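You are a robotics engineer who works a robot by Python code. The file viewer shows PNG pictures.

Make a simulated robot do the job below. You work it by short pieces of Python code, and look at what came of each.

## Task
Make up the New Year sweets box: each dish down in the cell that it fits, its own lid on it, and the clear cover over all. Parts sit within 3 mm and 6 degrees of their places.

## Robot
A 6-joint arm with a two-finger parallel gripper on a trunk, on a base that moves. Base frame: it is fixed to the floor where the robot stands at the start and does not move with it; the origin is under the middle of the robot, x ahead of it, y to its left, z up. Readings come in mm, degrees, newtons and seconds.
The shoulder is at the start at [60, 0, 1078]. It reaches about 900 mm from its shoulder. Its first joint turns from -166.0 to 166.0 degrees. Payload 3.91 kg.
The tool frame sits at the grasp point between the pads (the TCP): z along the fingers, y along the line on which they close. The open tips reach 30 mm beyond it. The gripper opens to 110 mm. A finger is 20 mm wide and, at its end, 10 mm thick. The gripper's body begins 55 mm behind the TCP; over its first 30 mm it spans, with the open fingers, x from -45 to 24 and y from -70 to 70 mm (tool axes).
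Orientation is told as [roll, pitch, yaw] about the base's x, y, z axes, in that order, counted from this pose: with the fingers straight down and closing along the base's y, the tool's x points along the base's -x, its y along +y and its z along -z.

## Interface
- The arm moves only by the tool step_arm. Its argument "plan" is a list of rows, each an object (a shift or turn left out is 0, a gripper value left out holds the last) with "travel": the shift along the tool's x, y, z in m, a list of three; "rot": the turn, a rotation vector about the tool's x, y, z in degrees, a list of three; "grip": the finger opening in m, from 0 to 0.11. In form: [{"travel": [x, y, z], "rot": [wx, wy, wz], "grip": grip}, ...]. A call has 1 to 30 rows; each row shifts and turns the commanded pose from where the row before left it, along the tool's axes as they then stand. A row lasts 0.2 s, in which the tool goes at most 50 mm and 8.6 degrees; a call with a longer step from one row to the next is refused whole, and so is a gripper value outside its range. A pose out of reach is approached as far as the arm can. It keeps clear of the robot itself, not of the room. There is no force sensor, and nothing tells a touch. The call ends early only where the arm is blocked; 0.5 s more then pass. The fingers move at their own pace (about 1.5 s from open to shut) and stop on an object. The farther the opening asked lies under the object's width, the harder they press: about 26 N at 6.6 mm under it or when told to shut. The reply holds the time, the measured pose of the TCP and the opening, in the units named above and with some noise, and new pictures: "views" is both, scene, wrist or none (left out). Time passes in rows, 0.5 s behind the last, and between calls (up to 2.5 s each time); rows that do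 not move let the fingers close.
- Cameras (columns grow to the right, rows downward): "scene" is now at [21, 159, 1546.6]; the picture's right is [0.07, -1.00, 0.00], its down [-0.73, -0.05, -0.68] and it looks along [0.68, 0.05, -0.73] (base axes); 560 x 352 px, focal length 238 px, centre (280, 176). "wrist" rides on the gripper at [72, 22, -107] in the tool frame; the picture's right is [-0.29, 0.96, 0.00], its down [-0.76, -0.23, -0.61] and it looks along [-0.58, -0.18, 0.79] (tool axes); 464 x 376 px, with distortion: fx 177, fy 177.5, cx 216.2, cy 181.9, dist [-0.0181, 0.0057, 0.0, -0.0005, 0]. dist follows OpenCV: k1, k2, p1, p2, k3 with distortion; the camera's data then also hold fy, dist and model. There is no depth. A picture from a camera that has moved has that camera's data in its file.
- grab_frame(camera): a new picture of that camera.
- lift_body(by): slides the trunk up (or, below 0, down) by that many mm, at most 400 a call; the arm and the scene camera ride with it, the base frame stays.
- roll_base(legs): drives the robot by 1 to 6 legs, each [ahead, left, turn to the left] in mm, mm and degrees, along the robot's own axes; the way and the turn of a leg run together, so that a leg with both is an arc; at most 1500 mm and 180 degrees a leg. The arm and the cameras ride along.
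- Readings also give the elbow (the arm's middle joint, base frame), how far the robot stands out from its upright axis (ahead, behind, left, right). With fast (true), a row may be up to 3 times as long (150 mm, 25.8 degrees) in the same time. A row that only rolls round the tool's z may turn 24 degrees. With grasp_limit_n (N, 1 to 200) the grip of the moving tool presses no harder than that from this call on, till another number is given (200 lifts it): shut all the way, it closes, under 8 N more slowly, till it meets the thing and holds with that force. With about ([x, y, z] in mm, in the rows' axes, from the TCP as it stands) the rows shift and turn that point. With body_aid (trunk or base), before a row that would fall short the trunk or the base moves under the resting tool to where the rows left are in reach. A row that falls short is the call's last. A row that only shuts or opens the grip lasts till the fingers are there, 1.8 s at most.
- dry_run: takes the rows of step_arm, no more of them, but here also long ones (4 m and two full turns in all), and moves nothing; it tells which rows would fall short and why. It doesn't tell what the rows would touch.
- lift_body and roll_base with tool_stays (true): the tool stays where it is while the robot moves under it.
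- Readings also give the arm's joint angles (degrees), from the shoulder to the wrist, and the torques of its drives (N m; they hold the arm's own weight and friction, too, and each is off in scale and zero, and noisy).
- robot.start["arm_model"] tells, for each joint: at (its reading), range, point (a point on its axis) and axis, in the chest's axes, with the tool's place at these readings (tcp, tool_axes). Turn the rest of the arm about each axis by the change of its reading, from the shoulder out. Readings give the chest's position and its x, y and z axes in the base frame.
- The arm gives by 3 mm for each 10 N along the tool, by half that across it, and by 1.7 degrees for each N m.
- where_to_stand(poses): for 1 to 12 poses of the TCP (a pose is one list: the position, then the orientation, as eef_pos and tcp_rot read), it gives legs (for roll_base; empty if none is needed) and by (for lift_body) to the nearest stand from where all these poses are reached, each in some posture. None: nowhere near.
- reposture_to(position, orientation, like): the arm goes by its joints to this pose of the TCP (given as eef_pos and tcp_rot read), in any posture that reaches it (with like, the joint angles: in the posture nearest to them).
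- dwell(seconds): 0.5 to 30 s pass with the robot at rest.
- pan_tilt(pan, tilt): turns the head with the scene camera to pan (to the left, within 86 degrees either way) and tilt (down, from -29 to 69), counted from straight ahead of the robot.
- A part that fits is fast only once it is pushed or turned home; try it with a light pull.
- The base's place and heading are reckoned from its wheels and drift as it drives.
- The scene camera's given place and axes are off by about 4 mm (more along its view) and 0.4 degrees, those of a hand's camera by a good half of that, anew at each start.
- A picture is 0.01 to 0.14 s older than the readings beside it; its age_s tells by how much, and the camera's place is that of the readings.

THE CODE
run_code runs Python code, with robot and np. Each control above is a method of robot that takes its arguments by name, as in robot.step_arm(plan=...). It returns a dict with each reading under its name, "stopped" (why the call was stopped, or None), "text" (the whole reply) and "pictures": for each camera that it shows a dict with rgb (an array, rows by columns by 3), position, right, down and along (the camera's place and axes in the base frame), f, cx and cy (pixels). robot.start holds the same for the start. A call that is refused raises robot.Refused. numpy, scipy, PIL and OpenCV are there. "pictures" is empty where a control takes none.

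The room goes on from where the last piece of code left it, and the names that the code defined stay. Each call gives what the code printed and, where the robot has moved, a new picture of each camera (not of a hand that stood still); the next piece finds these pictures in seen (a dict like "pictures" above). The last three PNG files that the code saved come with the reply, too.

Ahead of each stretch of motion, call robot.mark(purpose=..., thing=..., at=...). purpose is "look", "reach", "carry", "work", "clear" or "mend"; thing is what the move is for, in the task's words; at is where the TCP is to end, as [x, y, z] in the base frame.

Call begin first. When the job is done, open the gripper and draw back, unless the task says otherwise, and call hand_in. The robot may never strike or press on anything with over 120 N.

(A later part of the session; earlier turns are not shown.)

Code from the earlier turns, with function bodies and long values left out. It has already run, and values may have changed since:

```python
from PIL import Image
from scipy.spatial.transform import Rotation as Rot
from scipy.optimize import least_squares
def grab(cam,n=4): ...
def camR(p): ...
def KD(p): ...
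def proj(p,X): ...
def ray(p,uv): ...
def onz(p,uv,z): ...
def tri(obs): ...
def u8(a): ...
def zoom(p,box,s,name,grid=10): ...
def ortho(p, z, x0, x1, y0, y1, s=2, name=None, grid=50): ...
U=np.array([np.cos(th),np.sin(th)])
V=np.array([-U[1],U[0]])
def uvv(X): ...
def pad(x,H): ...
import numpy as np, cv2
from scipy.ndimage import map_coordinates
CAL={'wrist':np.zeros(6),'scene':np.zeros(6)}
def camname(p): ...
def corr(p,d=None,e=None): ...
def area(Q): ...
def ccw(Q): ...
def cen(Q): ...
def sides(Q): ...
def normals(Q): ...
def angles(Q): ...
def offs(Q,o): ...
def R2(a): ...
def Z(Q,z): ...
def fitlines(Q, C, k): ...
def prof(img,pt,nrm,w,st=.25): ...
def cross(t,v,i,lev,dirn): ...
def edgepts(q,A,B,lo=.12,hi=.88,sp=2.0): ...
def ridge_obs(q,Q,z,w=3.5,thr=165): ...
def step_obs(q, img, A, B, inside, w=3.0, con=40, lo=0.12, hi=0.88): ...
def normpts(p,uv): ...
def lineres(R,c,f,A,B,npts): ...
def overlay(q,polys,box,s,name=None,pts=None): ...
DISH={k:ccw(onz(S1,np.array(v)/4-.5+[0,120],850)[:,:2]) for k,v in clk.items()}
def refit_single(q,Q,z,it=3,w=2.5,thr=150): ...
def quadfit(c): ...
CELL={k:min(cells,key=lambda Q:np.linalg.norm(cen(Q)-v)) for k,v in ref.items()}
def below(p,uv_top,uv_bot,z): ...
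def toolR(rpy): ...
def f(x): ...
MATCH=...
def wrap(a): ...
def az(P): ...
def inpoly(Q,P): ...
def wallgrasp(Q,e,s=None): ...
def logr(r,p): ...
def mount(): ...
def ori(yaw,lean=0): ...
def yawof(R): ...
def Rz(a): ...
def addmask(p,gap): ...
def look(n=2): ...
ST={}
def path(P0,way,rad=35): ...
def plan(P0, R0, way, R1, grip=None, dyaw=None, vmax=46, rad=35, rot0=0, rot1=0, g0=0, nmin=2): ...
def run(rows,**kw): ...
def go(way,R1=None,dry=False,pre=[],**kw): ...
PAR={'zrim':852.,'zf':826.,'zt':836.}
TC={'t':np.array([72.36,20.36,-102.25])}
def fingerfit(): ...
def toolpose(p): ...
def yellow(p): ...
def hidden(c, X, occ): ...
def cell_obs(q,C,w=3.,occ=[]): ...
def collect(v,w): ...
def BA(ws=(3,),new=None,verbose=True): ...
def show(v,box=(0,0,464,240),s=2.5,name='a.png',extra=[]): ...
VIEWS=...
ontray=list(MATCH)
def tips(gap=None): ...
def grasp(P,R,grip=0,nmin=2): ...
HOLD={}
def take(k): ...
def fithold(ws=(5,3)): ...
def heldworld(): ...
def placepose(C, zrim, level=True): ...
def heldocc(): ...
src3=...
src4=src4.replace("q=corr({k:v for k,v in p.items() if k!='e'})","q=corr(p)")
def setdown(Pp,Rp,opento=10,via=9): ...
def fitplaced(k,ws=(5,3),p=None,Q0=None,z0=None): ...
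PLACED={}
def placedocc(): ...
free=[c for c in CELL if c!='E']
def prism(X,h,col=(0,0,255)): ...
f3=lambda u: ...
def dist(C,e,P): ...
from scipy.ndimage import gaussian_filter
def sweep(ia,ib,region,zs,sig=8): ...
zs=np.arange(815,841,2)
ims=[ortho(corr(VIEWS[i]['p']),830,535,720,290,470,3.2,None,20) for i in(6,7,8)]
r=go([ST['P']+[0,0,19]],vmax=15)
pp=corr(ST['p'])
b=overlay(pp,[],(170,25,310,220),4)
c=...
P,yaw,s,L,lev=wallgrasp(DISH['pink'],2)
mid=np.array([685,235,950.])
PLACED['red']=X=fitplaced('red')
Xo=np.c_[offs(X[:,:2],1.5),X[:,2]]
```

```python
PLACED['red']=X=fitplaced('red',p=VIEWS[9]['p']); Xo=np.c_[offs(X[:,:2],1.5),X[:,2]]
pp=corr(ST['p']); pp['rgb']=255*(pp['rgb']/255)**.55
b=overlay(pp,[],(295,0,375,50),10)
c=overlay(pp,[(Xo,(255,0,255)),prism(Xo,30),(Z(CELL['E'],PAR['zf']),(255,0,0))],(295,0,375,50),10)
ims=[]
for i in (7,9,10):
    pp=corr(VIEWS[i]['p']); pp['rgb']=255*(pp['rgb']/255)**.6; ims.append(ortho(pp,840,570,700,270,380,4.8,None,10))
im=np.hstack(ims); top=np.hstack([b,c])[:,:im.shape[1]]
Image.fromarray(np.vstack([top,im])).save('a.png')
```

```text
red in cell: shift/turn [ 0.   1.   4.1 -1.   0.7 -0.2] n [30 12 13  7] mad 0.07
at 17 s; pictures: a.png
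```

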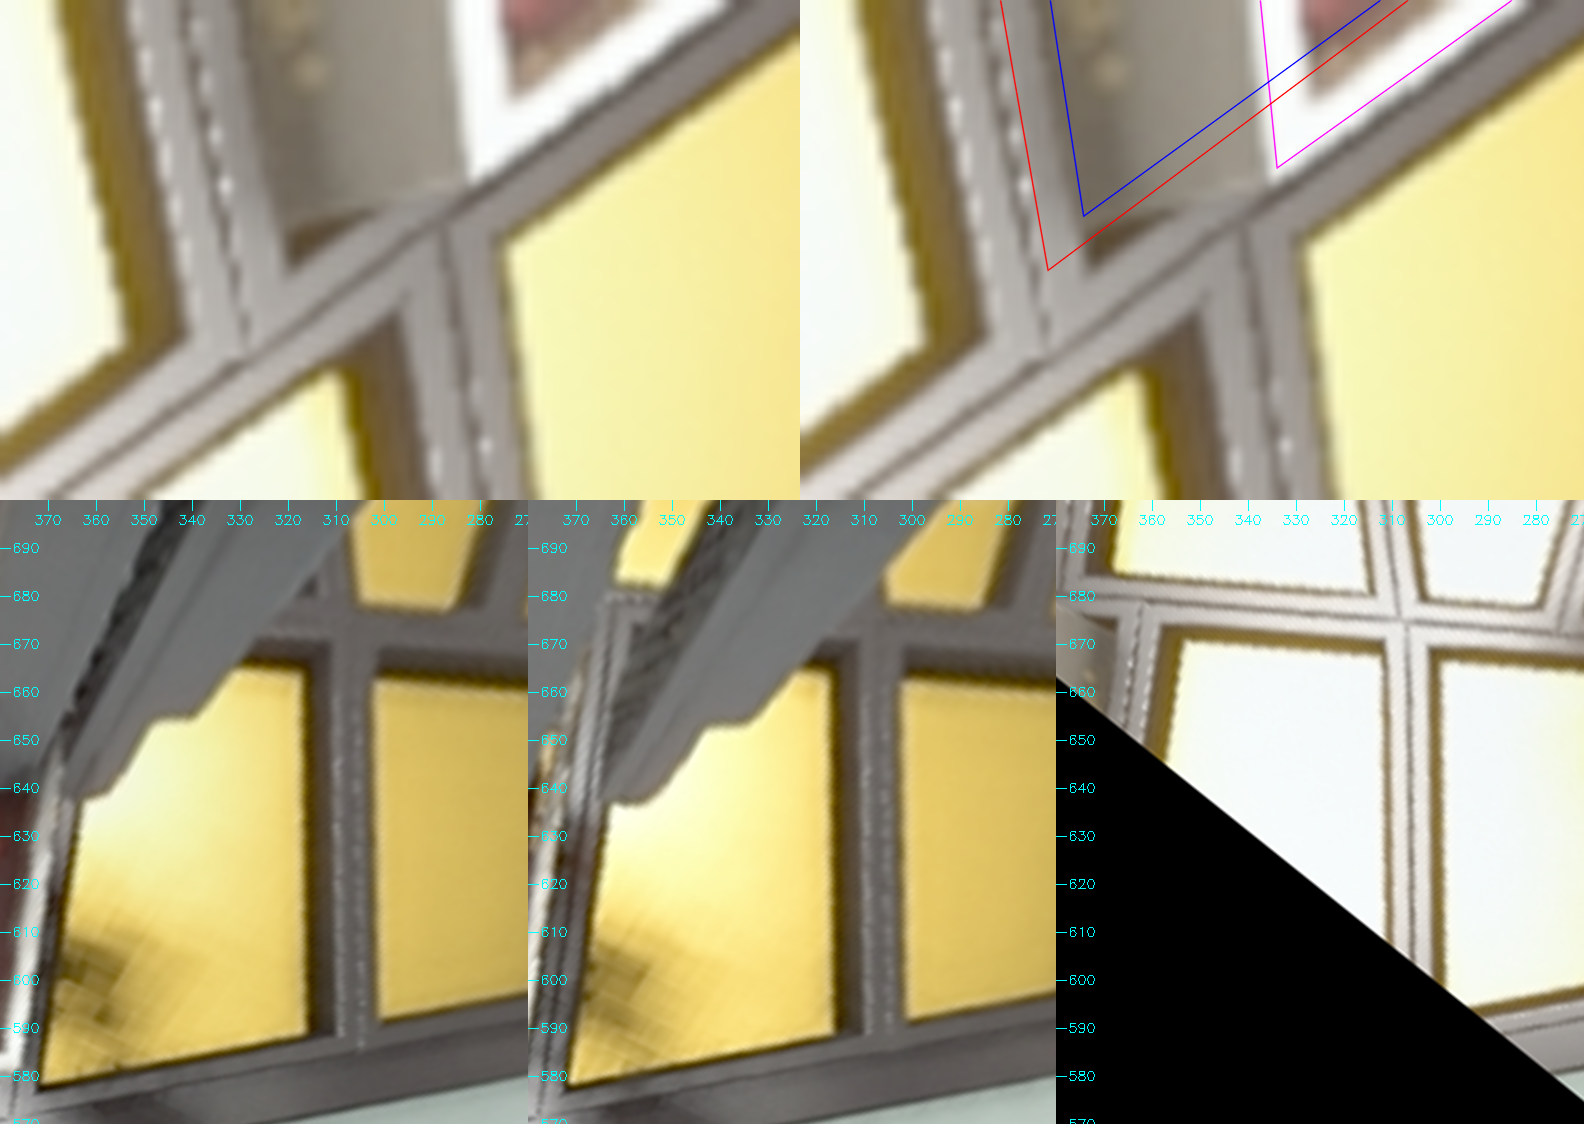

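```python
def reload3():
    keep=(dict(PAR),list(VIEWS),dict(TC)); exec(src3,globals()); PAR.update(keep[0]); VIEWS[:]=keep[1]; TC.update(keep[2])
PAR.update(dl=1.5,zf=833.,zt=841.)
src3=src3.replace("top=(q['position'][:2]-C[e])@n[e]>0; z=PAR['zt'] if top else PAR['zf']\n        A,B=Z(C[[e,(e+1)%4]],z)",
"dd=(q['position'][:2]-C[e])@n[e]*(PAR['zt']-PAR['zf'])/(q['position'][2]-PAR['zf'])-PAR['dl']; top=dd>0; z=PAR['zt'] if top else PAR['zf']\n        if abs(dd)<.35: continue\n        A,B=Z(C[[e,(e+1)%4]]+n[e]*PAR['dl']*top,z)")
src3=src3.replace("ix={k:15+8*i for i,k in enumerate(keys)}; v0=15+8*len(keys)","ix={k:16+8*i for i,k in enumerate(keys)}; v0=16+8*len(keys)")
src3=src3.replace("PAR['zf'],PAR['zt'],np.conc","PAR['zf'],PAR['zt'],PAR['dl'],np.conc").replace("mu[13:15]=[826,836]","mu[13:16]=[833,841,1.5]").replace("30,8,8,np.full(v0-15,8.)","30,8,8,2,np.full(v0-16,8.)")
src3=src3.replace("rr=lineres(R,c,p['f'],np.c_[Q[e],z],np.c_[Q[(e+1)%4],z],o[1])","sh=0 if k[0]=='d' else normals(Q)[e]*(o[3]*x[15])[:,None]\n                    rr=lineres(R,c,p['f'],np.c_[Q[e]+sh,z],np.c_[Q[(e+1)%4]+sh,z],o[1])")
src3=src3.replace("12,13,14,*range","12,13,14,15,*range").replace("PAR['zrim'],PAR['zf'],PAR['zt']=x[12:15]","PAR['zrim'],PAR['zf'],PAR['zt'],PAR['dl']=x[12:16]").replace("x[12:15].round(1),sd[12:15]","x[12:16].round(1),sd[12:16]")
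src3=src3.replace("(Z(CELL[k],PAR['zt']),(0,255,0))","(Z(offs(CELL[k],PAR['dl']),PAR['zt']),(0,255,0))")
reload3(); BA((3,2))
for v in VIEWS:
    if camname(v['p'])=='wrist': print(toolpose(v['p'])[0].round(1),(camR(v['p'])@v['p']['e'][:3]).round(2),v['p']['e'][3:].round(2))
PLACED['red']=X=fitplaced('red',p=VIEWS[9]['p']); print(X[:,2])
for k,(c,j) in MATCH.items(): print(k,fitlines(DISH[k],CELL[c],0)[4].round(1))
show(VIEWS[-1],box=(110,0,464,210),s=3.5);
```

```text
wrist [-0.33  0.17 -0.27  0.14  0.    0.08] sd [0.92 1.45 1.72 0.12 0.1  0.09] z [8.613e+02 8.319e+02 8.388e+02 2.000e-01] [2.1 2.2 2.2 0.2] cam in tool [  72.    20.1 -102.5    9.2]
 view 7 wrist 216 mad 0.06 out 0 [-0.09 -0.32  0.05  0.01 -0.03  0.03]
 view 8 wrist 191 mad 0.06 out 0 [-1.11 -1.02 -0.26  0.03 -0.02 -0.02]
 view 9 wrist 216 mad 0.06 out 1 [ 0.67  0.14 -0.41 -0.02 -0.    0.01]
 view 10 wrist 486 mad 0.07 out 0 [-0.29  0.44  0.25 -0.01  0.04 -0.02]
[ 757.  -150.5 1064.9] [-0.98 -0.38 -0.23] [ 0.05 -0.02 -0.04]
[ 863.2 -159.1  914.4] [ 0.29  0.23 -0.23] [ 0.01 -0.03  0.04]
[ 942.7 -104.4  905.8] [0.63 0.33 0.68] [-0.02  0.04  0.  ]
[ 942.9 -104.9  882.3] [-0.2   0.03 -0.25] [ 0.   -0.   -0.02]
[639.8 378.1 946.6] [1.3  0.12 0.23] [-0.04  0.02  0.02]
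[637.7 374.6 898.2] [-0.24  0.02 -0.23] [ 0.01 -0.03  0.03]
[635.9 375.3 885.5] [-1.36 -0.56 -0.41] [ 0.03 -0.02 -0.02]
[636.7 376.3 899.9] [0.18 0.66 0.42] [-0.02 -0.    0.01]
[684.9 233.8 951.5] [ 0.21 -0.54  0.07] [-0.01  0.04 -0.02]
red in cell: shift/turn [ 0.5  1.1  3.8 -1.   0.7 -0.4] n [30 13 13  7] mad 0.07
[864.68750461 866.24105902 866.55006953 865.68523196]
date [2.2 2.7 2.5 2.2 2.5 2.3 2.2 2.7]
nut [2.1 2.3 2.3 2.  2.2 2.1 2.1 2.4]
green [3.  2.1 2.6 2.3 2.4 2.5 2.8 2.4]
orange [3.6 2.8 3.  2.  1.8 3.2 2.5 4.3]
lgreen [2.1 2.2 2.3 2.4 2.6 2.3 2.4 2. ]
red [2.6 4.3 3.1 3.8 3.6 2.7 2.9 3. ]
pink [2.4 2.2 2.4 2.3 2.2 2.5 2.3 2.5]
fr [2.  3.1 2.9 2.8 3.5 1.4 2.7 1.9]
fl [2.2 2.6 2.9 2.3 3.5 1.8 2.7 2.4]
at 17 s; pictures: a.png
```

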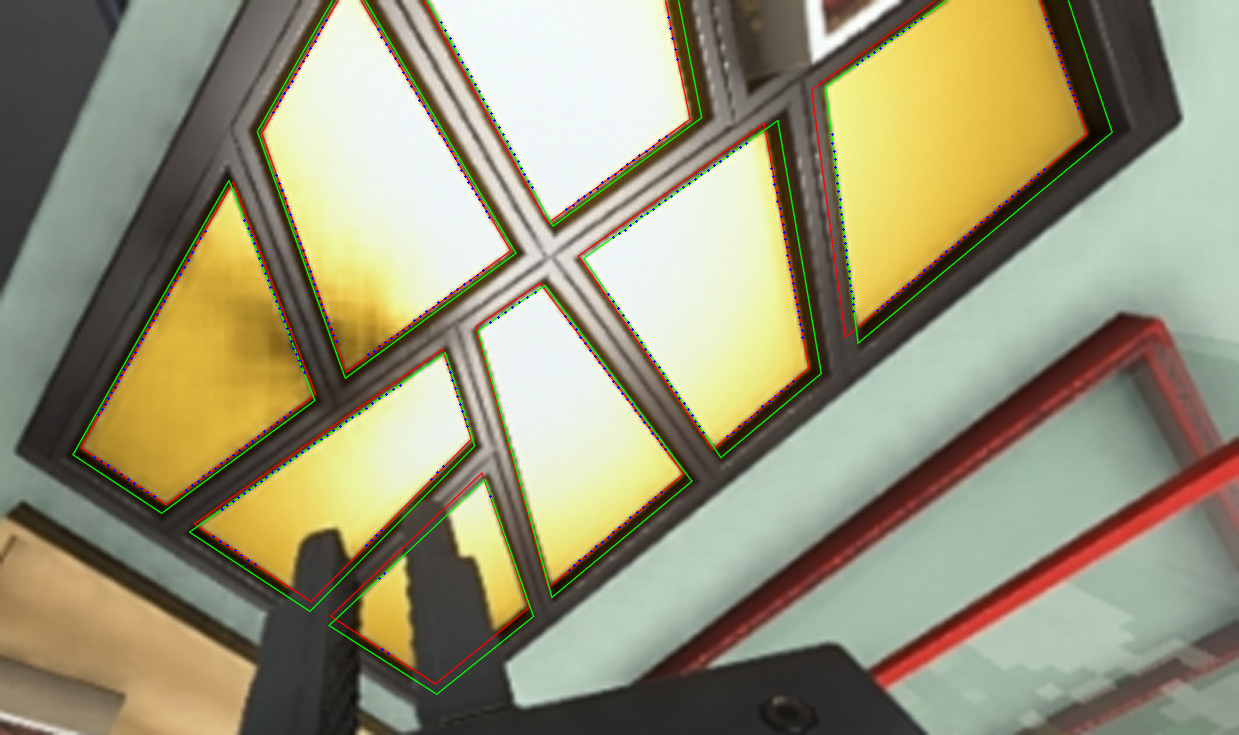

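```python
def profv(i,z,us,vs):
    q=corr(VIEWS[i]['p']); UU,VV=np.meshgrid(us,vs,indexing='ij'); P=UU.ravel()[:,None]*U+VV.ravel()[:,None]*V
    uv=proj(q,Z(P,z)); g=q['rgb'].mean(2); return map_coordinates(g,[uv[:,1],uv[:,0]],order=1,cval=np.nan).reshape(UU.shape).mean(0)
import matplotlib; matplotlib.use('Agg'); import matplotlib.pyplot as plt
```

```text
Traceback (most recent call last):
  File "code32", line 5, in <module>
    import matplotlib; matplotlib.use('Agg'); import matplotlib.pyplot as plt
    ^^^^^^^^^^^^^^^^^
ModuleNotFoundError: No module named 'matplotlib'
at 17 s; pictures: none, as the robot has not moved
```

```python
from scipy.ndimage import gaussian_filter1d as g1
def plot(curves,xs,name,H=300):
    ims=[]
    for cs in curves:
        im=np.full((H,1500,3),255,np.uint8)
        for c,col in zip(cs,[(255,0,0),(0,160,0),(0,0,255),(0,0,0)]):
            ok=np.isfinite(c); cv2.polylines(im,[np.c_[(xs-xs[0])/(xs[-1]-xs[0])*1499,H-c/255*H][ok].astype(np.int32)],False,col,1,cv2.LINE_AA)
        for x in np.arange(np.ceil(xs[0]/10)*10,xs[-1],10): cv2.putText(im,'|%d'%x,(int((x-xs[0])/(xs[-1]-xs[0])*1499),H-3),0,.4,(0,0,0),1)
        ims.append(im)
    Image.fromarray(np.vstack(ims)).save(name)
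vs=np.arange(-410,-270,.25); us=np.arange(815,835,1.)
plot([[profv(i,z,us,vs) for i in(1,3,4)] for z in(827,831)],vs,'a.png')
```

```text
at 17 s; pictures: a.png
```

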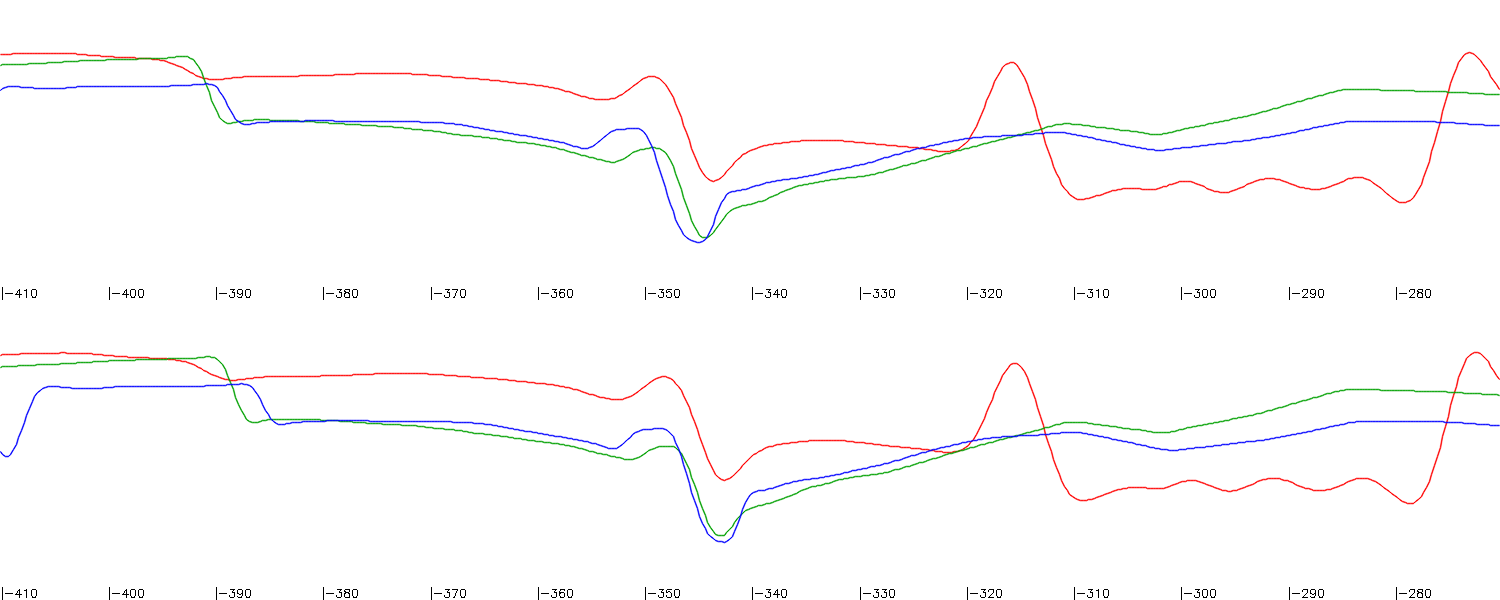

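```python
src5=r'''
HB=4.6   # rim in the box above rim on the tray
def fitplaced(k,ws=(5,3),p=None):
    q=corr(p or ST['p']); R=camR(q); Q=DISH[k]; a,t,*_=fitlines(Q,CELL[MATCH[k][0]],0); Q=Q@R2(a).T+t; c=cen(Q); X0=Z(Q-c,0); c=np.r_[c,PAR['zrim']+HB]
    def model(x): return X0@Rot.from_rotvec(np.radians(x[3:])).as_matrix().T+c+x[:3]
    x=np.zeros(6)
    for w in ws:
        o=ridge_obs(q,model(x),0,w,150); N=normpts(q,o[:,1:3]); e=o[:,0].astype(int)
        def f(x):
            X=model(x); return np.r_[lineres(R,q['position'],q['f'],X[e],X[(e+1)%4],N)/.5,x/[3,3,3,3,3,3]*.7]
        s=least_squares(f,x,loss='soft_l1',f_scale=.7); x=s.x
    print(k,'in cell: shift/turn',x.round(1),'n',np.bincount(e,minlength=4),'mad %.2f'%np.median(abs(s.fun[:-6]*.5))); return model(x)
def freecells(): return [c for k,(c,j) in MATCH.items() if k not in PLACED]
def trayocc(): return [(ccw(offs(DISH[k],1.5)),827,PAR['zrim']-1) for k in ontray]
def graspose(k,e,s=None,lean=0,flip=False,depth=8.7):
    P,yaw,*_=wallgrasp(DISH[k],e,s); R=ori(yaw+180*flip,lean)
    tip=np.r_[P,PAR['zrim']-depth+10*abs(np.sin(np.radians(lean)))*.75]
    return tip-R[:,2]*30,R
def turn(R0,P0,R1,P1):
    return wrap(yawof(R1)-az(P1))+az(P1)-wrap(yawof(R0)-az(P0))-az(P0)
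def addview(held=False,ws=(5,3)):
    p=ST['p']; occ=placedocc()+(heldocc() if held else [])
    near=lambda Q:np.linalg.norm(cen(Q)-ST['P'][:2])<230
    VIEWS.append(dict(p=p,dishes=[k for k in ontray if near(DISH[k])],cells=[c for c in freecells() if near(CELL[c])],occ=occ))
    BA(ws,new=1,verbose=False); v=VIEWS[-1]
    print('view',len(VIEWS)-1,'e',p['e'].round(2),'cal',CAL['wrist'].round(2),{k[1]:len(o[0]) for k,o in v['obs'].items()},'zrim %.1f zf %.1f'%(PAR['zrim'],PAR['zf']))
def approach(k,name,e,s=None,lean=0,flip=False,zup=935,rise=True):
    GR.update(k=k,name=name,a=(k,e,s,lean,flip)); G,R=graspose(*GR['a']); GR['Q']=DISH[k].copy()
    robot.mark(purpose='reach',thing=name,at=G.round(1).tolist())
    way=([np.r_[ST['P'][:2],zup]] if rise else [])+[np.r_[G[:2],zup],G+[0,0,24]]
    go(way,R,grip=14,g0=14*rise,rot0=14*rise,dyaw=turn(ST['R'],ST['P'],R,G),rad=18)
    addview(); G,R=graspose(*GR['a'])
    o=VIEWS[-1]['obs'].get(('d',k)); n=np.bincount(o[0],minlength=4) if o else np.zeros(4)
    print('edges',n,'model moved',np.abs(DISH[k]-GR['Q']).max().round(1),'to go',(G-ST['P']).round(1))
    return (n>=4).sum()>=3 and np.abs(DISH[k]-GR['Q']).max()<4
def pick():
    k=GR['k']; G,R=graspose(*GR['a']); r=grasp(G,R); ontray.remove(k); addview(ws=(3,)); take(k); fithold()
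    print('depth %.1f'%(30-HOLD['X'][:,2].mean()))
    return 1.5<r['finger_gap']<4
def carry(zup=952,via=[]):
    k=GR['k']; C=CELL[MATCH[k][0]]; Pp,Rp,g=placepose(C,PAR['zrim']+HB)
    robot.mark(purpose='carry',thing=GR['name'],at=Pp.round(1).tolist())
    go([np.r_[ST['P'][:2],zup]]+via+[np.r_[Pp[:2],zup],Pp+[0,0,19]],Rp,rot0=38,rot1=25,dyaw=turn(ST['R'],ST['P'],Rp,Pp),rad=22)
    fithold(); addview(True); fithold((3,)); Pp,Rp,g=placepose(C,PAR['zrim']+HB)
    print('to go',(Pp-ST['P']).round(1),np.degrees(Rot.from_matrix(Rp@ST['R'].T).as_rotvec()).round(1),'gaps',g.round(1))
    return np.linalg.norm((Pp-ST['P'])[:2])<5 and g.min()>1
def place():
    k=GR['k']; Pp,Rp,g=placepose(CELL[MATCH[k][0]],PAR['zrim']+HB+.2); setdown(Pp,Rp,via=11)
    PLACED[k]=fitplaced(k); addview(ws=(3,)); PLACED[k]=fitplaced(k)
def showall(s=2.2,name='a.png'):
    show(VIEWS[-1],s=s,name=name,extra=[(X,(255,0,255)) for X in PLACED.values()]+([(heldworld(),(255,0,255))] if ST['gap']<5 else []))
'''
GR={}; exec(src5)
ok=approach('pink','dish of pink sweets',2,rise=False,zup=945); print(ok); showall()
```

```text
rows 9 t 19.4 tcp [763.2 -36.3 906.9] err [ 0.3 -0.4  0.3] [-0.12  0.08  0.08] gap 14.6 j [-7.1, 39.4, 0.0, 98.2, -0.1, 42.4, 65.6]
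view 11 e [ 0.38  0.01 -0.56  0.01  0.    0.04] cal [-0.07 -0.96 -0.99  0.08 -0.02  0.06] {'date': 97, 'nut': 35, 'lgreen': 91, 'pink': 68} zrim 861.4 zf 831.7
edges [27 28 13  0] model moved 1.3 to go [ -1.6  -1.1 -24.6]
True
at 19 s; pictures: scene, wrist, a.png
```

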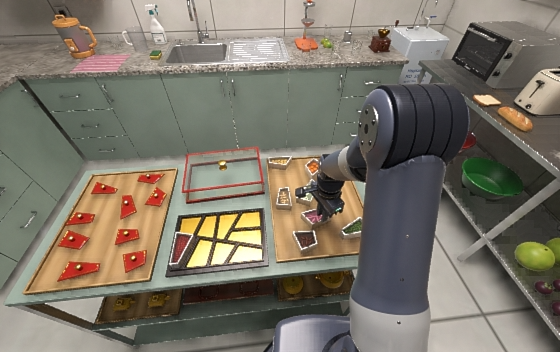

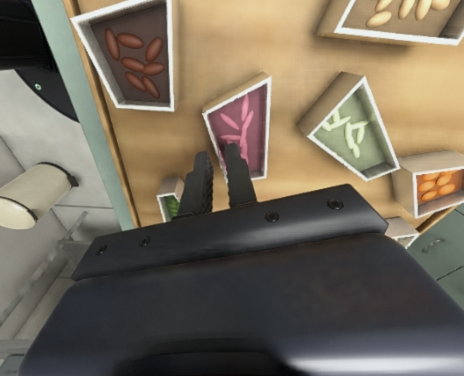

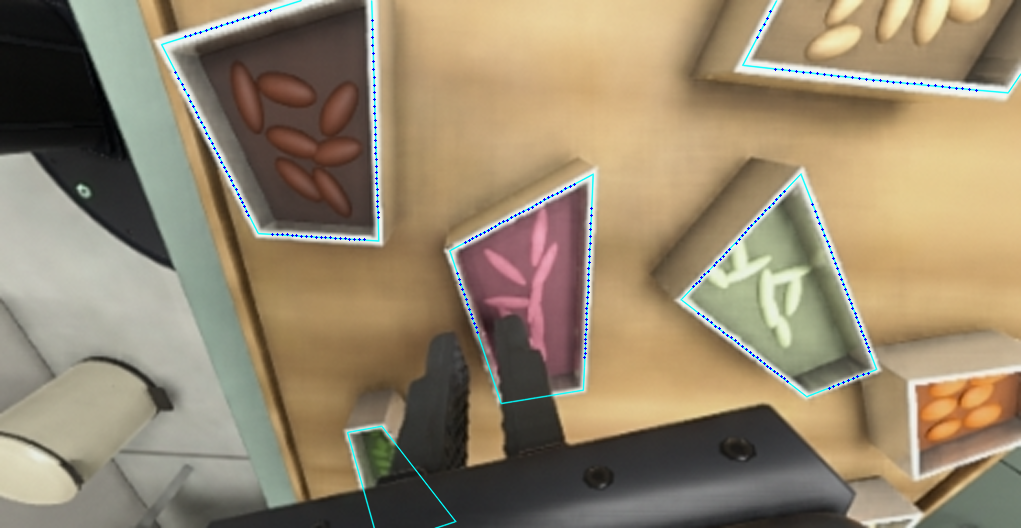

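```python
if pick(): print(carry())
showall()
```

```text
t 20.8 tcp [761.9 -36.2 884.3] err [ 0.  -0.4  1.6] gap 2.5 [0.15, -16.65, -0.28, -5.19, -0.15, 0.17, 0.02]
view 12 e [-0.08 -1.12  0.37  0.02  0.03 -0.02] cal [-0.41 -1.21 -1.08  0.08 -0.02  0.05] {'date': 82, 'green': 6, 'lgreen': 86} zrim 861.6 zf 831.6
in hand [ 0.62  0.08  0.   -0.09  0.94 -0.33] n [30 30  4  0] mad 0.08
depth 8.4
rows 12 t 24.3 tcp [622.3 315.3 905.9] err [-1.9  0.1 -0.9] [-0.28 -0.32  0.14] gap 2.5 j [-56.3, 46.9, 0.0, 83.1, -1.7, 49.4, 57.1]
in hand [ 0.92 -0.45 -0.46 -3.09  2.   -0.87] n [30 30  2  0] mad 0.12
view 13 e [ 0.22  0.64  0.19 -0.02  0.01 -0.01] cal [-0.65 -1.3  -0.93  0.09 -0.02  0.04] {'A': 3, 'M': 37, 'G': 32, 'H': 71} zrim 861.4 zf 831.3
in hand [ 0.93 -0.44 -0.46 -3.05  1.92 -0.85] n [30 30  2  0] mad 0.11
to go [  1.2   1.9 -19. ] [-2.7 -0.7 -0.7] gaps [2.3 2.4 2.4 2.4 2.4 2.5 2.3 2.5]
True
at 24 s; pictures: scene, wrist, a.png
```

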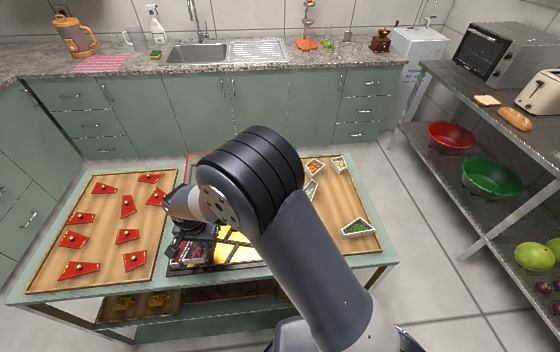

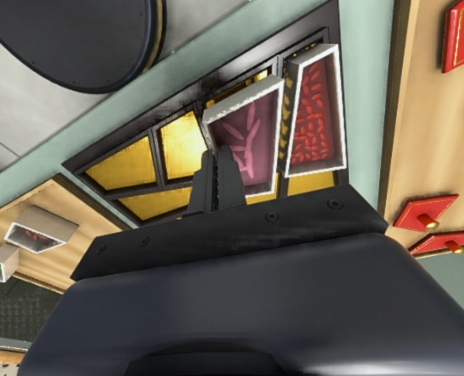

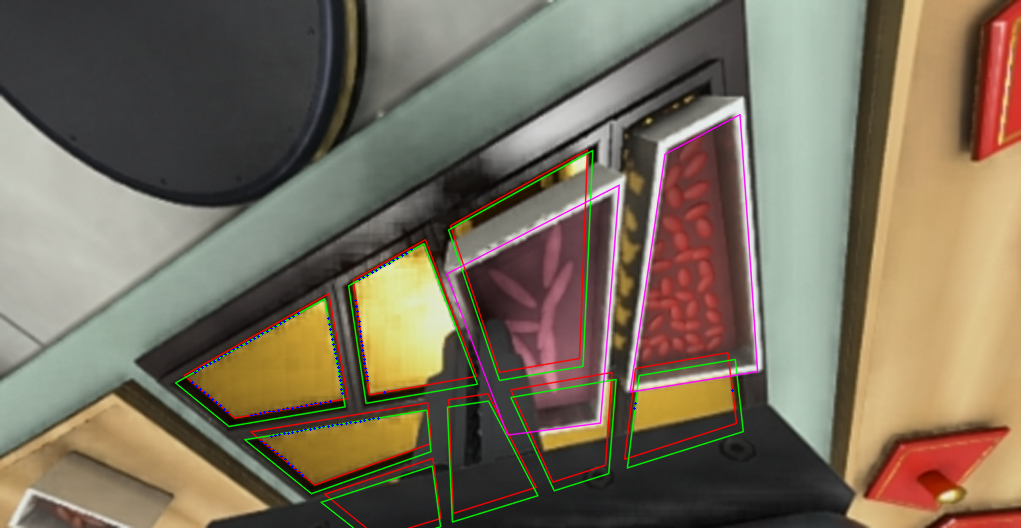

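```python
ims=[]
for i in(12,13):
    p=VIEWS[i]['p']; P_,R_=toolpose(p); X=HOLD['X0']; Xo=np.c_[offs(X[:,:2]*[-1,1],1.5)*[-1,1],X[:,2]]; Xi=np.c_[offs(X[:,:2]*[-1,1],-1.5)*[-1,1],X[:,2]]
    q=corr(p); q['rgb']=q['rgb']*np.where(p['mask'],.75,1)[...,None]
    ims.append(overlay(q,[(Xo@R_.T+P_,(255,0,255)),(Xi@R_.T+P_,(0,0,255))],(190,60,300,210),6))
Image.fromarray(np.hstack(ims)).save('a.png')
```

```text
at 24 s; pictures: a.png
```

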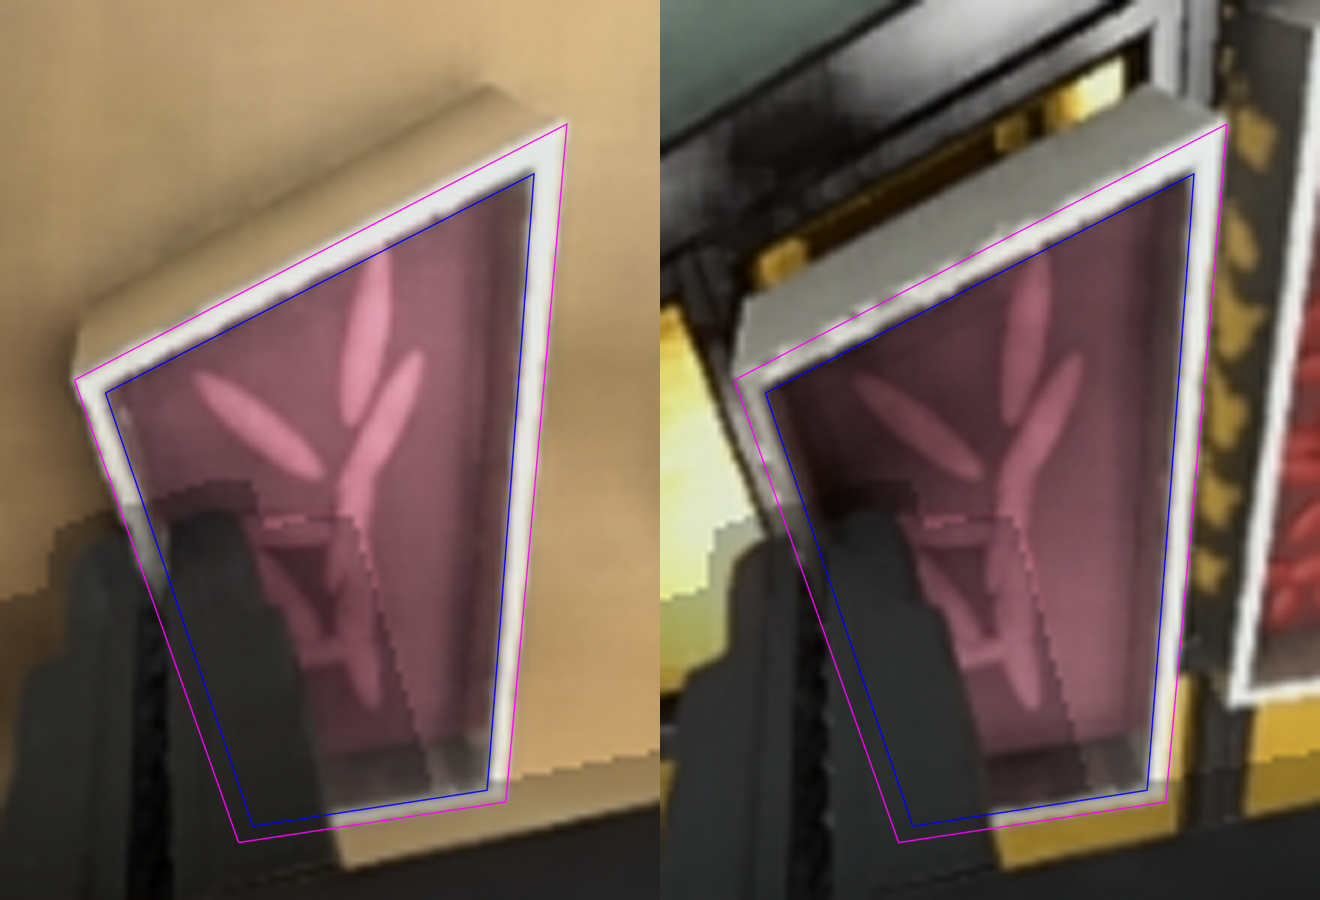

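```python
src4=src4.replace("x/[1.5,1.5,.7,3,3,3]*.7","x/[.5,.4,.25,.2,.2,.3]*1.0").replace("s=least_squares(f,x,loss='soft_l1',f_scale=.7); x=s.x","""def fr(x):
            r=f(x); r[:-6]=np.sign(r[:-6])*np.sqrt(np.log1p(r[:-6]**2))*.35; return r
        s=least_squares(fr,x); x=s.x; s.fun=f(x)""")
h=dict(HOLD); exec(src4); HOLD.update(h); HOLD['x']=np.zeros(6); fithold((3,))
Pp,Rp,g=placepose(CELL['F'],PAR['zrim']+HB); print((Pp-ST['P']).round(1),np.degrees(Rot.from_matrix(Rp@ST['R'].T).as_rotvec()).round(1))
place(); showall()
```

```text
in hand [ 0.33  0.02  0.01  0.   -0.02 -0.1 ] n [30 30  2  0] mad 0.14
[  1.1  -0.1 -18.4] [0.4 1.3 0.1]
rows 6 t 25.7 tcp [624.7 314.8 886.8] err [ 0.6 -0.3 -1. ] gap 10.5 [0.15, -19.76, -0.27, -5.4, -0.08, 0.2, -0.05]
pink in cell: shift/turn [ 0.7  0.1 -1.8 -0.6 -0.4  0.1] n [30 30  2  0] mad 0.10
view 14 e [-0.72  0.08 -0.71  0.   -0.04 -0.  ] cal [-0.7  -1.36 -0.96  0.1  -0.02  0.05] {'M': 27, 'G': 41, 'H': 76} zrim 861.3 zf 831.2
pink in cell: shift/turn [ 0.  -0.7 -1.2 -0.5 -0.2  0.1] n [30 30  2  0] mad 0.10
at 26 s; pictures: scene, wrist, a.png
```

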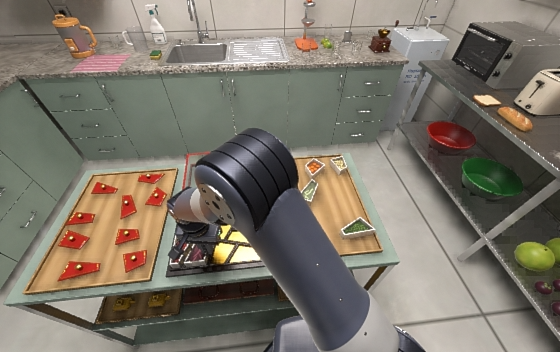

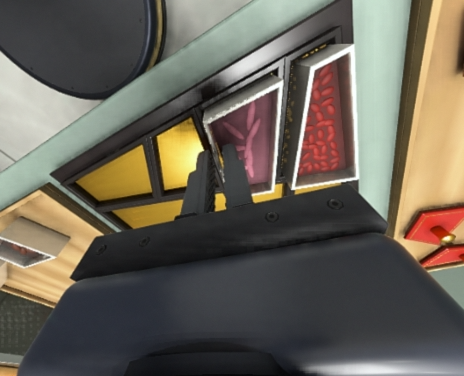

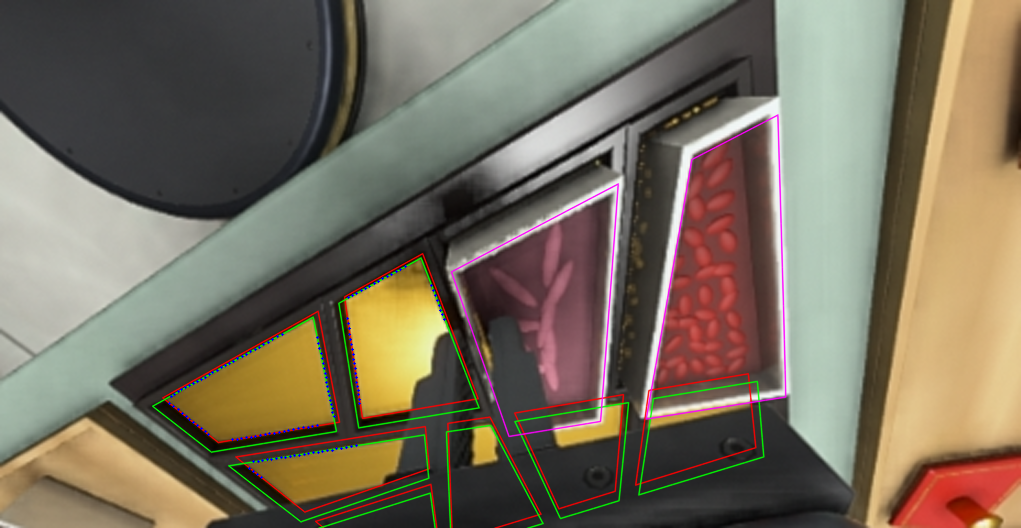

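```python
if approach('nut','dish of nuts',2):
    if pick(): print(carry(zup=962))
showall()
```

```text
rows 11 t 28.9 tcp [852.1  73.7 905.9] err [-1.5  0.3 -0.7] [0.25 0.13 0.04] gap 14.3 j [-17.6, 51.8, 0.0, 73.4, 0.3, 54.7, 7.2]
view 15 e [-0.43 -0.09  0.15 -0.   -0.01 -0.01] cal [-0.86 -1.53 -1.03  0.11 -0.03  0.06] {'nut': 50, 'lgreen': 42, 'D': 48} zrim 861.2 zf 831.5
edges [22 24  4  0] model moved 0.4 to go [  1.6   0.4 -23.2]
t 30.4 tcp [853.6  74.3 882.4] err [ 0.1  0.8 -0. ] gap 2.3 [0.24, -21.11, -0.41, -5.51, 0.04, 0.2, -0.11]
view 16 e [-0.12  0.91 -0.25 -0.03 -0.02  0.01] cal [-0.97 -1.52 -1.06  0.1  -0.03  0.05] {'lgreen': 50, 'D': 42} zrim 861.0 zf 831.6
in hand [ 0.   -0.16 -0.   -0.    0.   -0.02] n [30 28  6  1] mad 0.08
depth 7.9
rows 11 t 33.0 tcp [723.  324.1 907. ] err [-0.2  0.1  0.1] [ 0.4  -0.35  0.1 ] gap 2.4 j [-47.8, 55.3, 0.0, 66.0, -0.1, 58.6, 41.6]
in hand [ 0.03 -0.17  0.02  0.01  0.   -0.06] n [24 28  1  1] mad 0.15
view 17 e [ 0.49 -0.01  0.21  0.03 -0.09  0.11] cal [-1.04 -1.38 -0.98  0.15 -0.06  0.05] {'A': 61, 'B': 4, 'C': 40, 'D': 69, 'M': 90, 'G': 72, 'H': 90} zrim 861.0 zf 831.6
in hand [ 0.03 -0.19  0.02  0.01  0.   -0.06] n [24 28  1  1] mad 0.15
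to go [  0.1  -0.3 -18.9] [-0.4  0.3 -0. ] gaps [2.2 2.2 2.1 1.8 2.  2.  2.1 2.3]
True
at 33 s; pictures: scene, wrist, a.png
```

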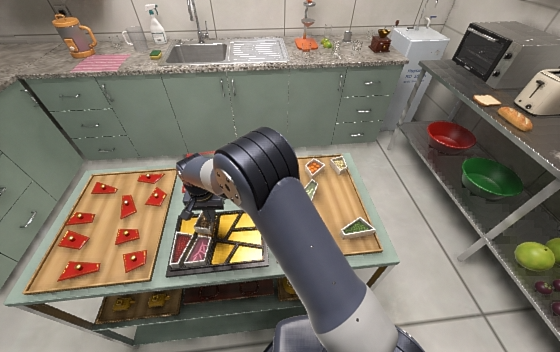

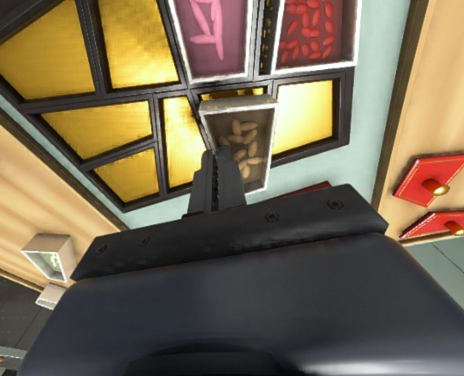

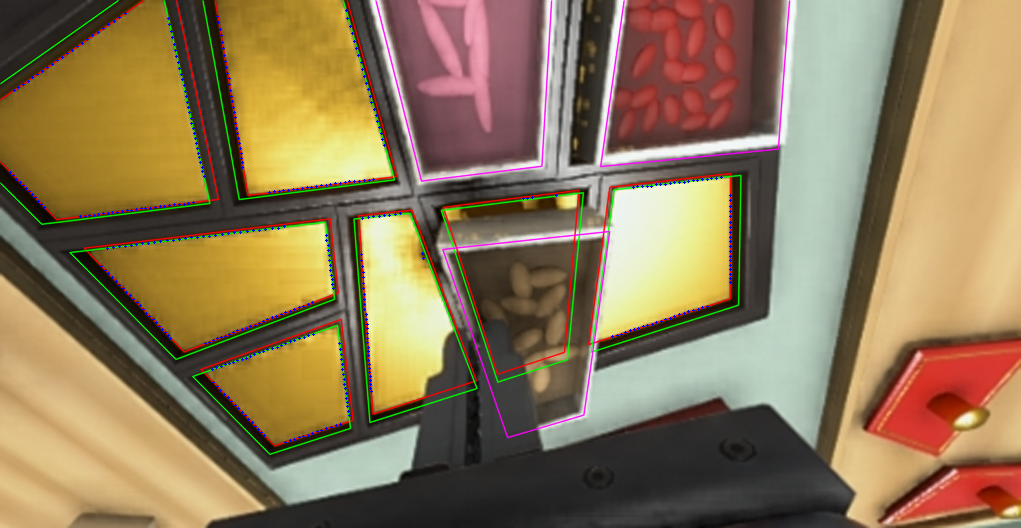

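```python
HB=4.3
place()
if approach('green','dish of green seeds',2):
    if pick(): print(carry())
showall()
```

```text
rows 6 t 34.4 tcp [722.9 322.8 888.7] err [-0.1 -1.   1. ] gap 10.5 [0.07, -22.68, -0.3, -5.86, -0.06, 0.07, 0.0]
nut in cell: shift/turn [-0.8 -1.3  0.5  0.9 -0.9  0.2] n [28 28  6  0] mad 0.09
view 18 e [ 0.34 -0.12  0.22 -0.02 -0.02  0.09] cal [-1.04 -1.34 -1.03  0.14 -0.06  0.06] {'A': 86, 'C': 51, 'D': 71, 'M': 93, 'G': 71, 'H': 72} zrim 861.1 zf 831.7
nut in cell: shift/turn [-0.6 -1.   0.2  0.9 -1.   0.1] n [28 28  6  0] mad 0.09
rows 14 t 37.7 tcp [ 726.5 -157.7  906.5] err [0.9 1.3 0.2] [ 0.   -0.03  0.15] gap 14.4 j [11.0, 36.2, 0.0, 104.9, 0.0, 38.8, 63.8]
view 19 e [-0.47  0.3   0.19 -0.01 -0.01 -0.  ] cal [-1.04 -1.08 -0.84  0.14 -0.06  0.05] {'green': 58} zrim 861.1 zf 831.7
edges [30  9 15  4] model moved 0.5 to go [ -0.1  -0.6 -24.2]
t 39.3 tcp [ 726.6 -158.8  881.8] err [ 0.7  0.2 -0.6] gap 2.4 [-0.07, -16.41, -0.44, -3.98, -0.11, 0.16, -0.04]
view 20 e [0. 0. 0. 0. 0. 0.] cal [-1.04 -1.07 -0.84  0.14 -0.06  0.05] {} zrim 861.1 zf 831.7
in hand [-0.33  0.3  -0.03 -0.01 -0.    0.12] n [30 11  8 10] mad 0.11
depth 9.4
rows 13 t 42.3 tcp [727.1 266.3 905.8] err [-1.7 -1.8  0.7] [ 0.17 -0.18 -0.16] gap 2.4 j [-43.3, 50.6, 0.0, 75.9, -0.2, 53.3, 60.3]
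in hand [-0.32  0.26 -0.04 -0.01 -0.01  0.12] n [30 11  8 10] mad 0.18
view 21 e [ 0.08 -0.44 -0.22  0.01  0.05 -0.01] cal [-1.08 -1.04 -0.87  0.14 -0.05  0.05] {'A': 42, 'D': 29, 'M': 73, 'G': 54, 'H': 95} zrim 861.2 zf 831.8
in hand [-0.32  0.25 -0.04 -0.01 -0.01  0.12] n [30 11  8 10] mad 0.18
to go [  2.    1.4 -19.6] [-0.2  0.2  0.1] gaps [2.6 2.3 2.5 2.3 2.4 2.5 2.4 2.5]
True
at 42 s; pictures: scene, wrist, a.png
```

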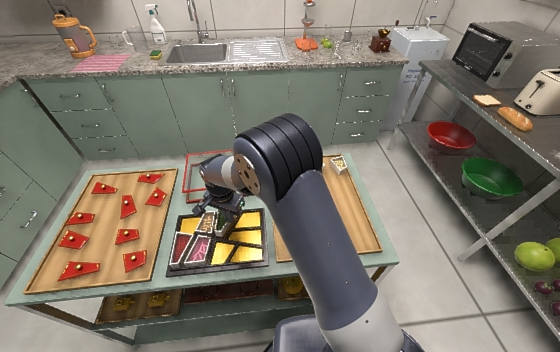

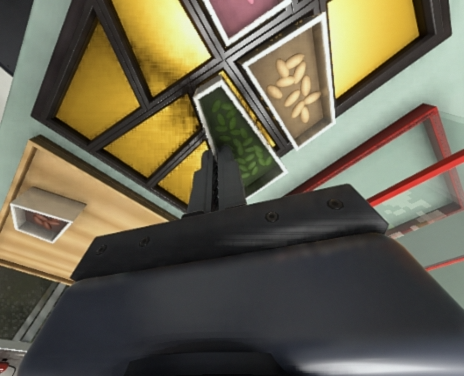

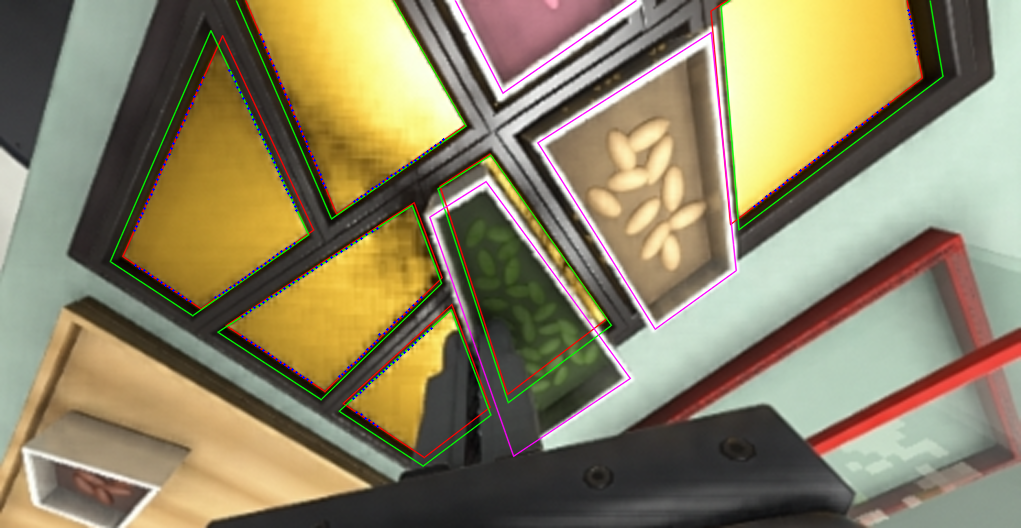

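```python
place()
shz=np.array([353,-91,1077.])
for k,e,flip in[('fr',2,0),('fl',1,0),('fl',2,0),('orange',2,0),('orange',1,0)]:
    out=[]
    for lean in(-20,-15,-10,0,10,15,20):
        G,R=graspose(k,e,None,lean,flip); W=G-R[:,2]*205; out.append((lean,round(np.linalg.norm(W-shz)),round(np.linalg.norm(W+[0,0,75]-shz))))
    print(k,e,G.round(),round(yawof(R)),out)
```

```text
rows 6 t 43.7 tcp [728.7 269.  885.6] err [-0.2  0.9 -0.7] gap 10.3 [0.49, -21.07, -0.23, -5.32, 0.01, 0.06, -0.04]
green in cell: shift/turn [-0.   0.6 -0.6 -0.8  0.1 -0.3] n [30 11  8  6] mad 0.07
view 22 e [-0.27  0.44 -0.53 -0.    0.06 -0.02] cal [-1.13 -1.   -0.83  0.16 -0.03  0.06] {'A': 37, 'D': 21, 'M': 91, 'G': 30, 'H': 76} zrim 861.1 zf 831.7
green in cell: shift/turn [-0.1  0.4  0.  -0.8  0.1 -0.3] n [30 11  8  6] mad 0.07
fr 2 [1062. -143.  883.] 10 [(-20, 623, 628), (-15, 642, 647), (-10, 661, 667), (0, 701, 706), (10, 740, 745), (15, 760, 764), (20, 779, 782)]
fl 1 [1018.  117.  883.] -97 [(-20, 740, 743), (-15, 730, 734), (-10, 720, 725), (0, 701, 707), (10, 685, 690), (15, 677, 682), (20, 671, 675)]
fl 2 [1039.   89.  883.] -23 [(-20, 639, 643), (-15, 654, 659), (-10, 669, 674), (0, 701, 706), (10, 734, 738), (15, 750, 754), (20, 766, 770)]
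orange 2 [1052.  -31.  883.] 53 [(-20, 644, 649), (-15, 656, 661), (-10, 668, 673), (0, 694, 700), (10, 722, 726), (15, 736, 740), (20, 749, 753)]
orange 1 [1010.  -46.  883.] -39 [(-20, 595, 600), (-15, 608, 614), (-10, 622, 628), (0, 651, 656), (10, 681, 686), (15, 696, 701), (20, 711, 715)]
at 44 s; pictures: scene, wrist
```

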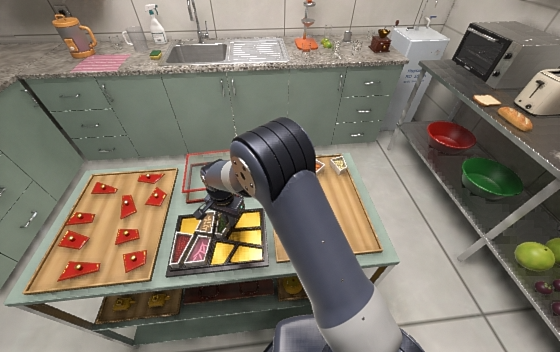

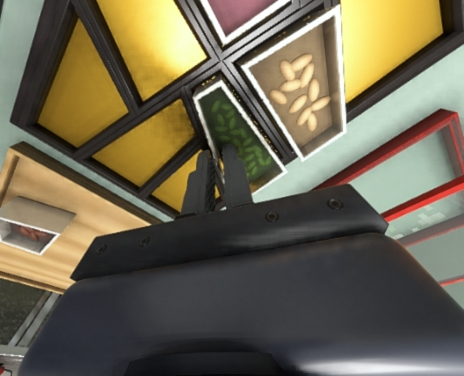

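```python
ok=approach('fr','dish of pale seeds',2,lean=-10,zup=940); print(ok)
showall()
```

```text
rows 15 t 47.1 tcp [1047.9 -146.2  906.5] err [ 1.3 -0.6 -0.8] [0.12 0.39 0.13] gap 14.3 j [5.8, 74.3, 0.0, 27.7, 3.1, 68.8, -16.9]
view 23 e [-0.19 -0.23  0.09  0.   -0.01 -0.01] cal [-1.13 -0.89 -1.05  0.15 -0.03  0.05] {'orange': 104, 'fr': 55} zrim 861.4 zf 831.9
edges [28 18  4  5] model moved 1.7 to go [ -1.    0.6 -22.9]
True
at 47 s; pictures: scene, wrist, a.png
```

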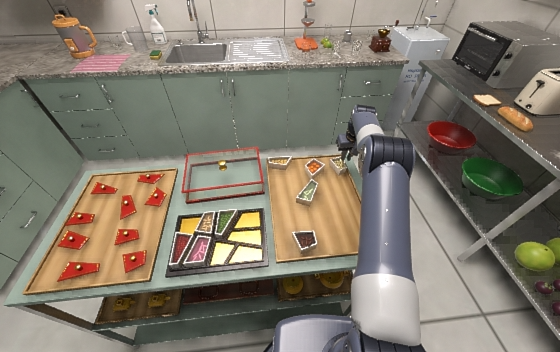

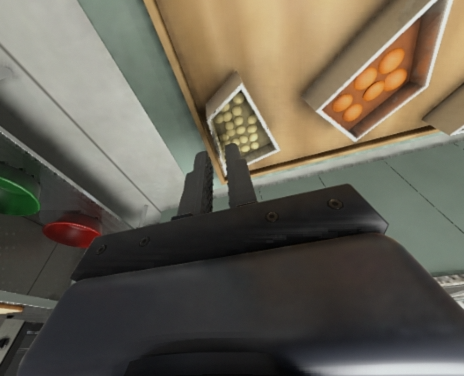

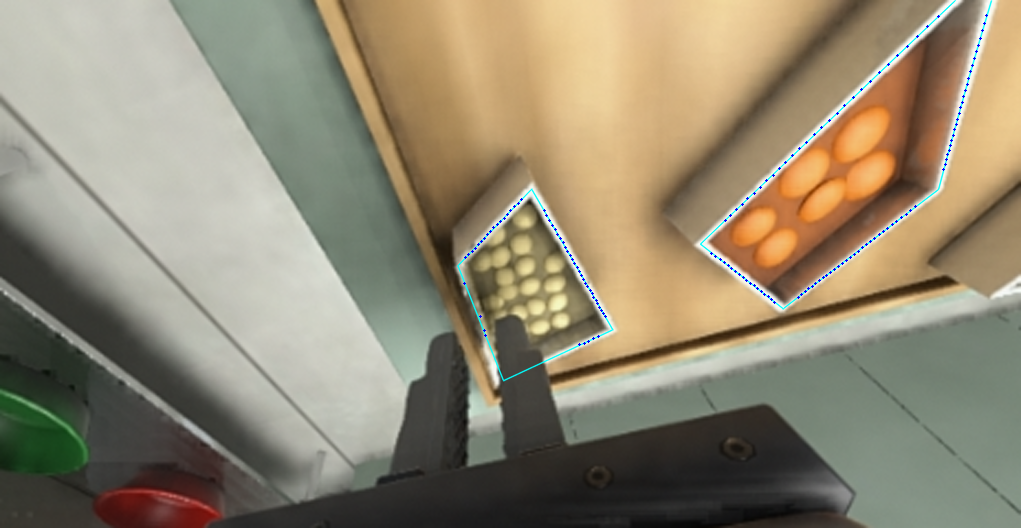

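```python
print(fitlines(DISH['fr'],CELL['G'],0)[4].round(1))
for k in ['orange','fl','lgreen','date']: print(k,fitlines(DISH[k],CELL[MATCH[k][0]],0)[4].round(1))
q=corr(ST['p']); Q=DISH['fr']; Cq=offs(CELL['G'],-2.3); a,t,*_=fitlines(Cq,Q,0); Cq=Cq@R2(a).T+t
o=VIEWS[-1]['obs']['d','fr']
Image.fromarray(np.hstack([overlay(q,[],(195,70,290,190),7),overlay(q,[(Z(Q,PAR['zrim']),(0,255,255)),(Z(Cq,PAR['zrim']),(255,0,0))],(195,70,290,190),7,pts=o[2])])).save('a.png')
```

```text
[3.6 2.7 1.9 2.7 2.1 2.  4.  2.1]
orange [2.4 2.3 2.2 2.4 2.2 2.3 2.5 2.3]
fl [2.1 2.7 3.  2.4 3.5 2.  2.6 2.5]
lgreen [2.3 2.2 2.5 2.3 2.5 2.3 2.3 2.1]
date [2.3 2.3 2.4 2.3 2.4 2.3 2.3 2.3]
at 47 s; pictures: a.png
```

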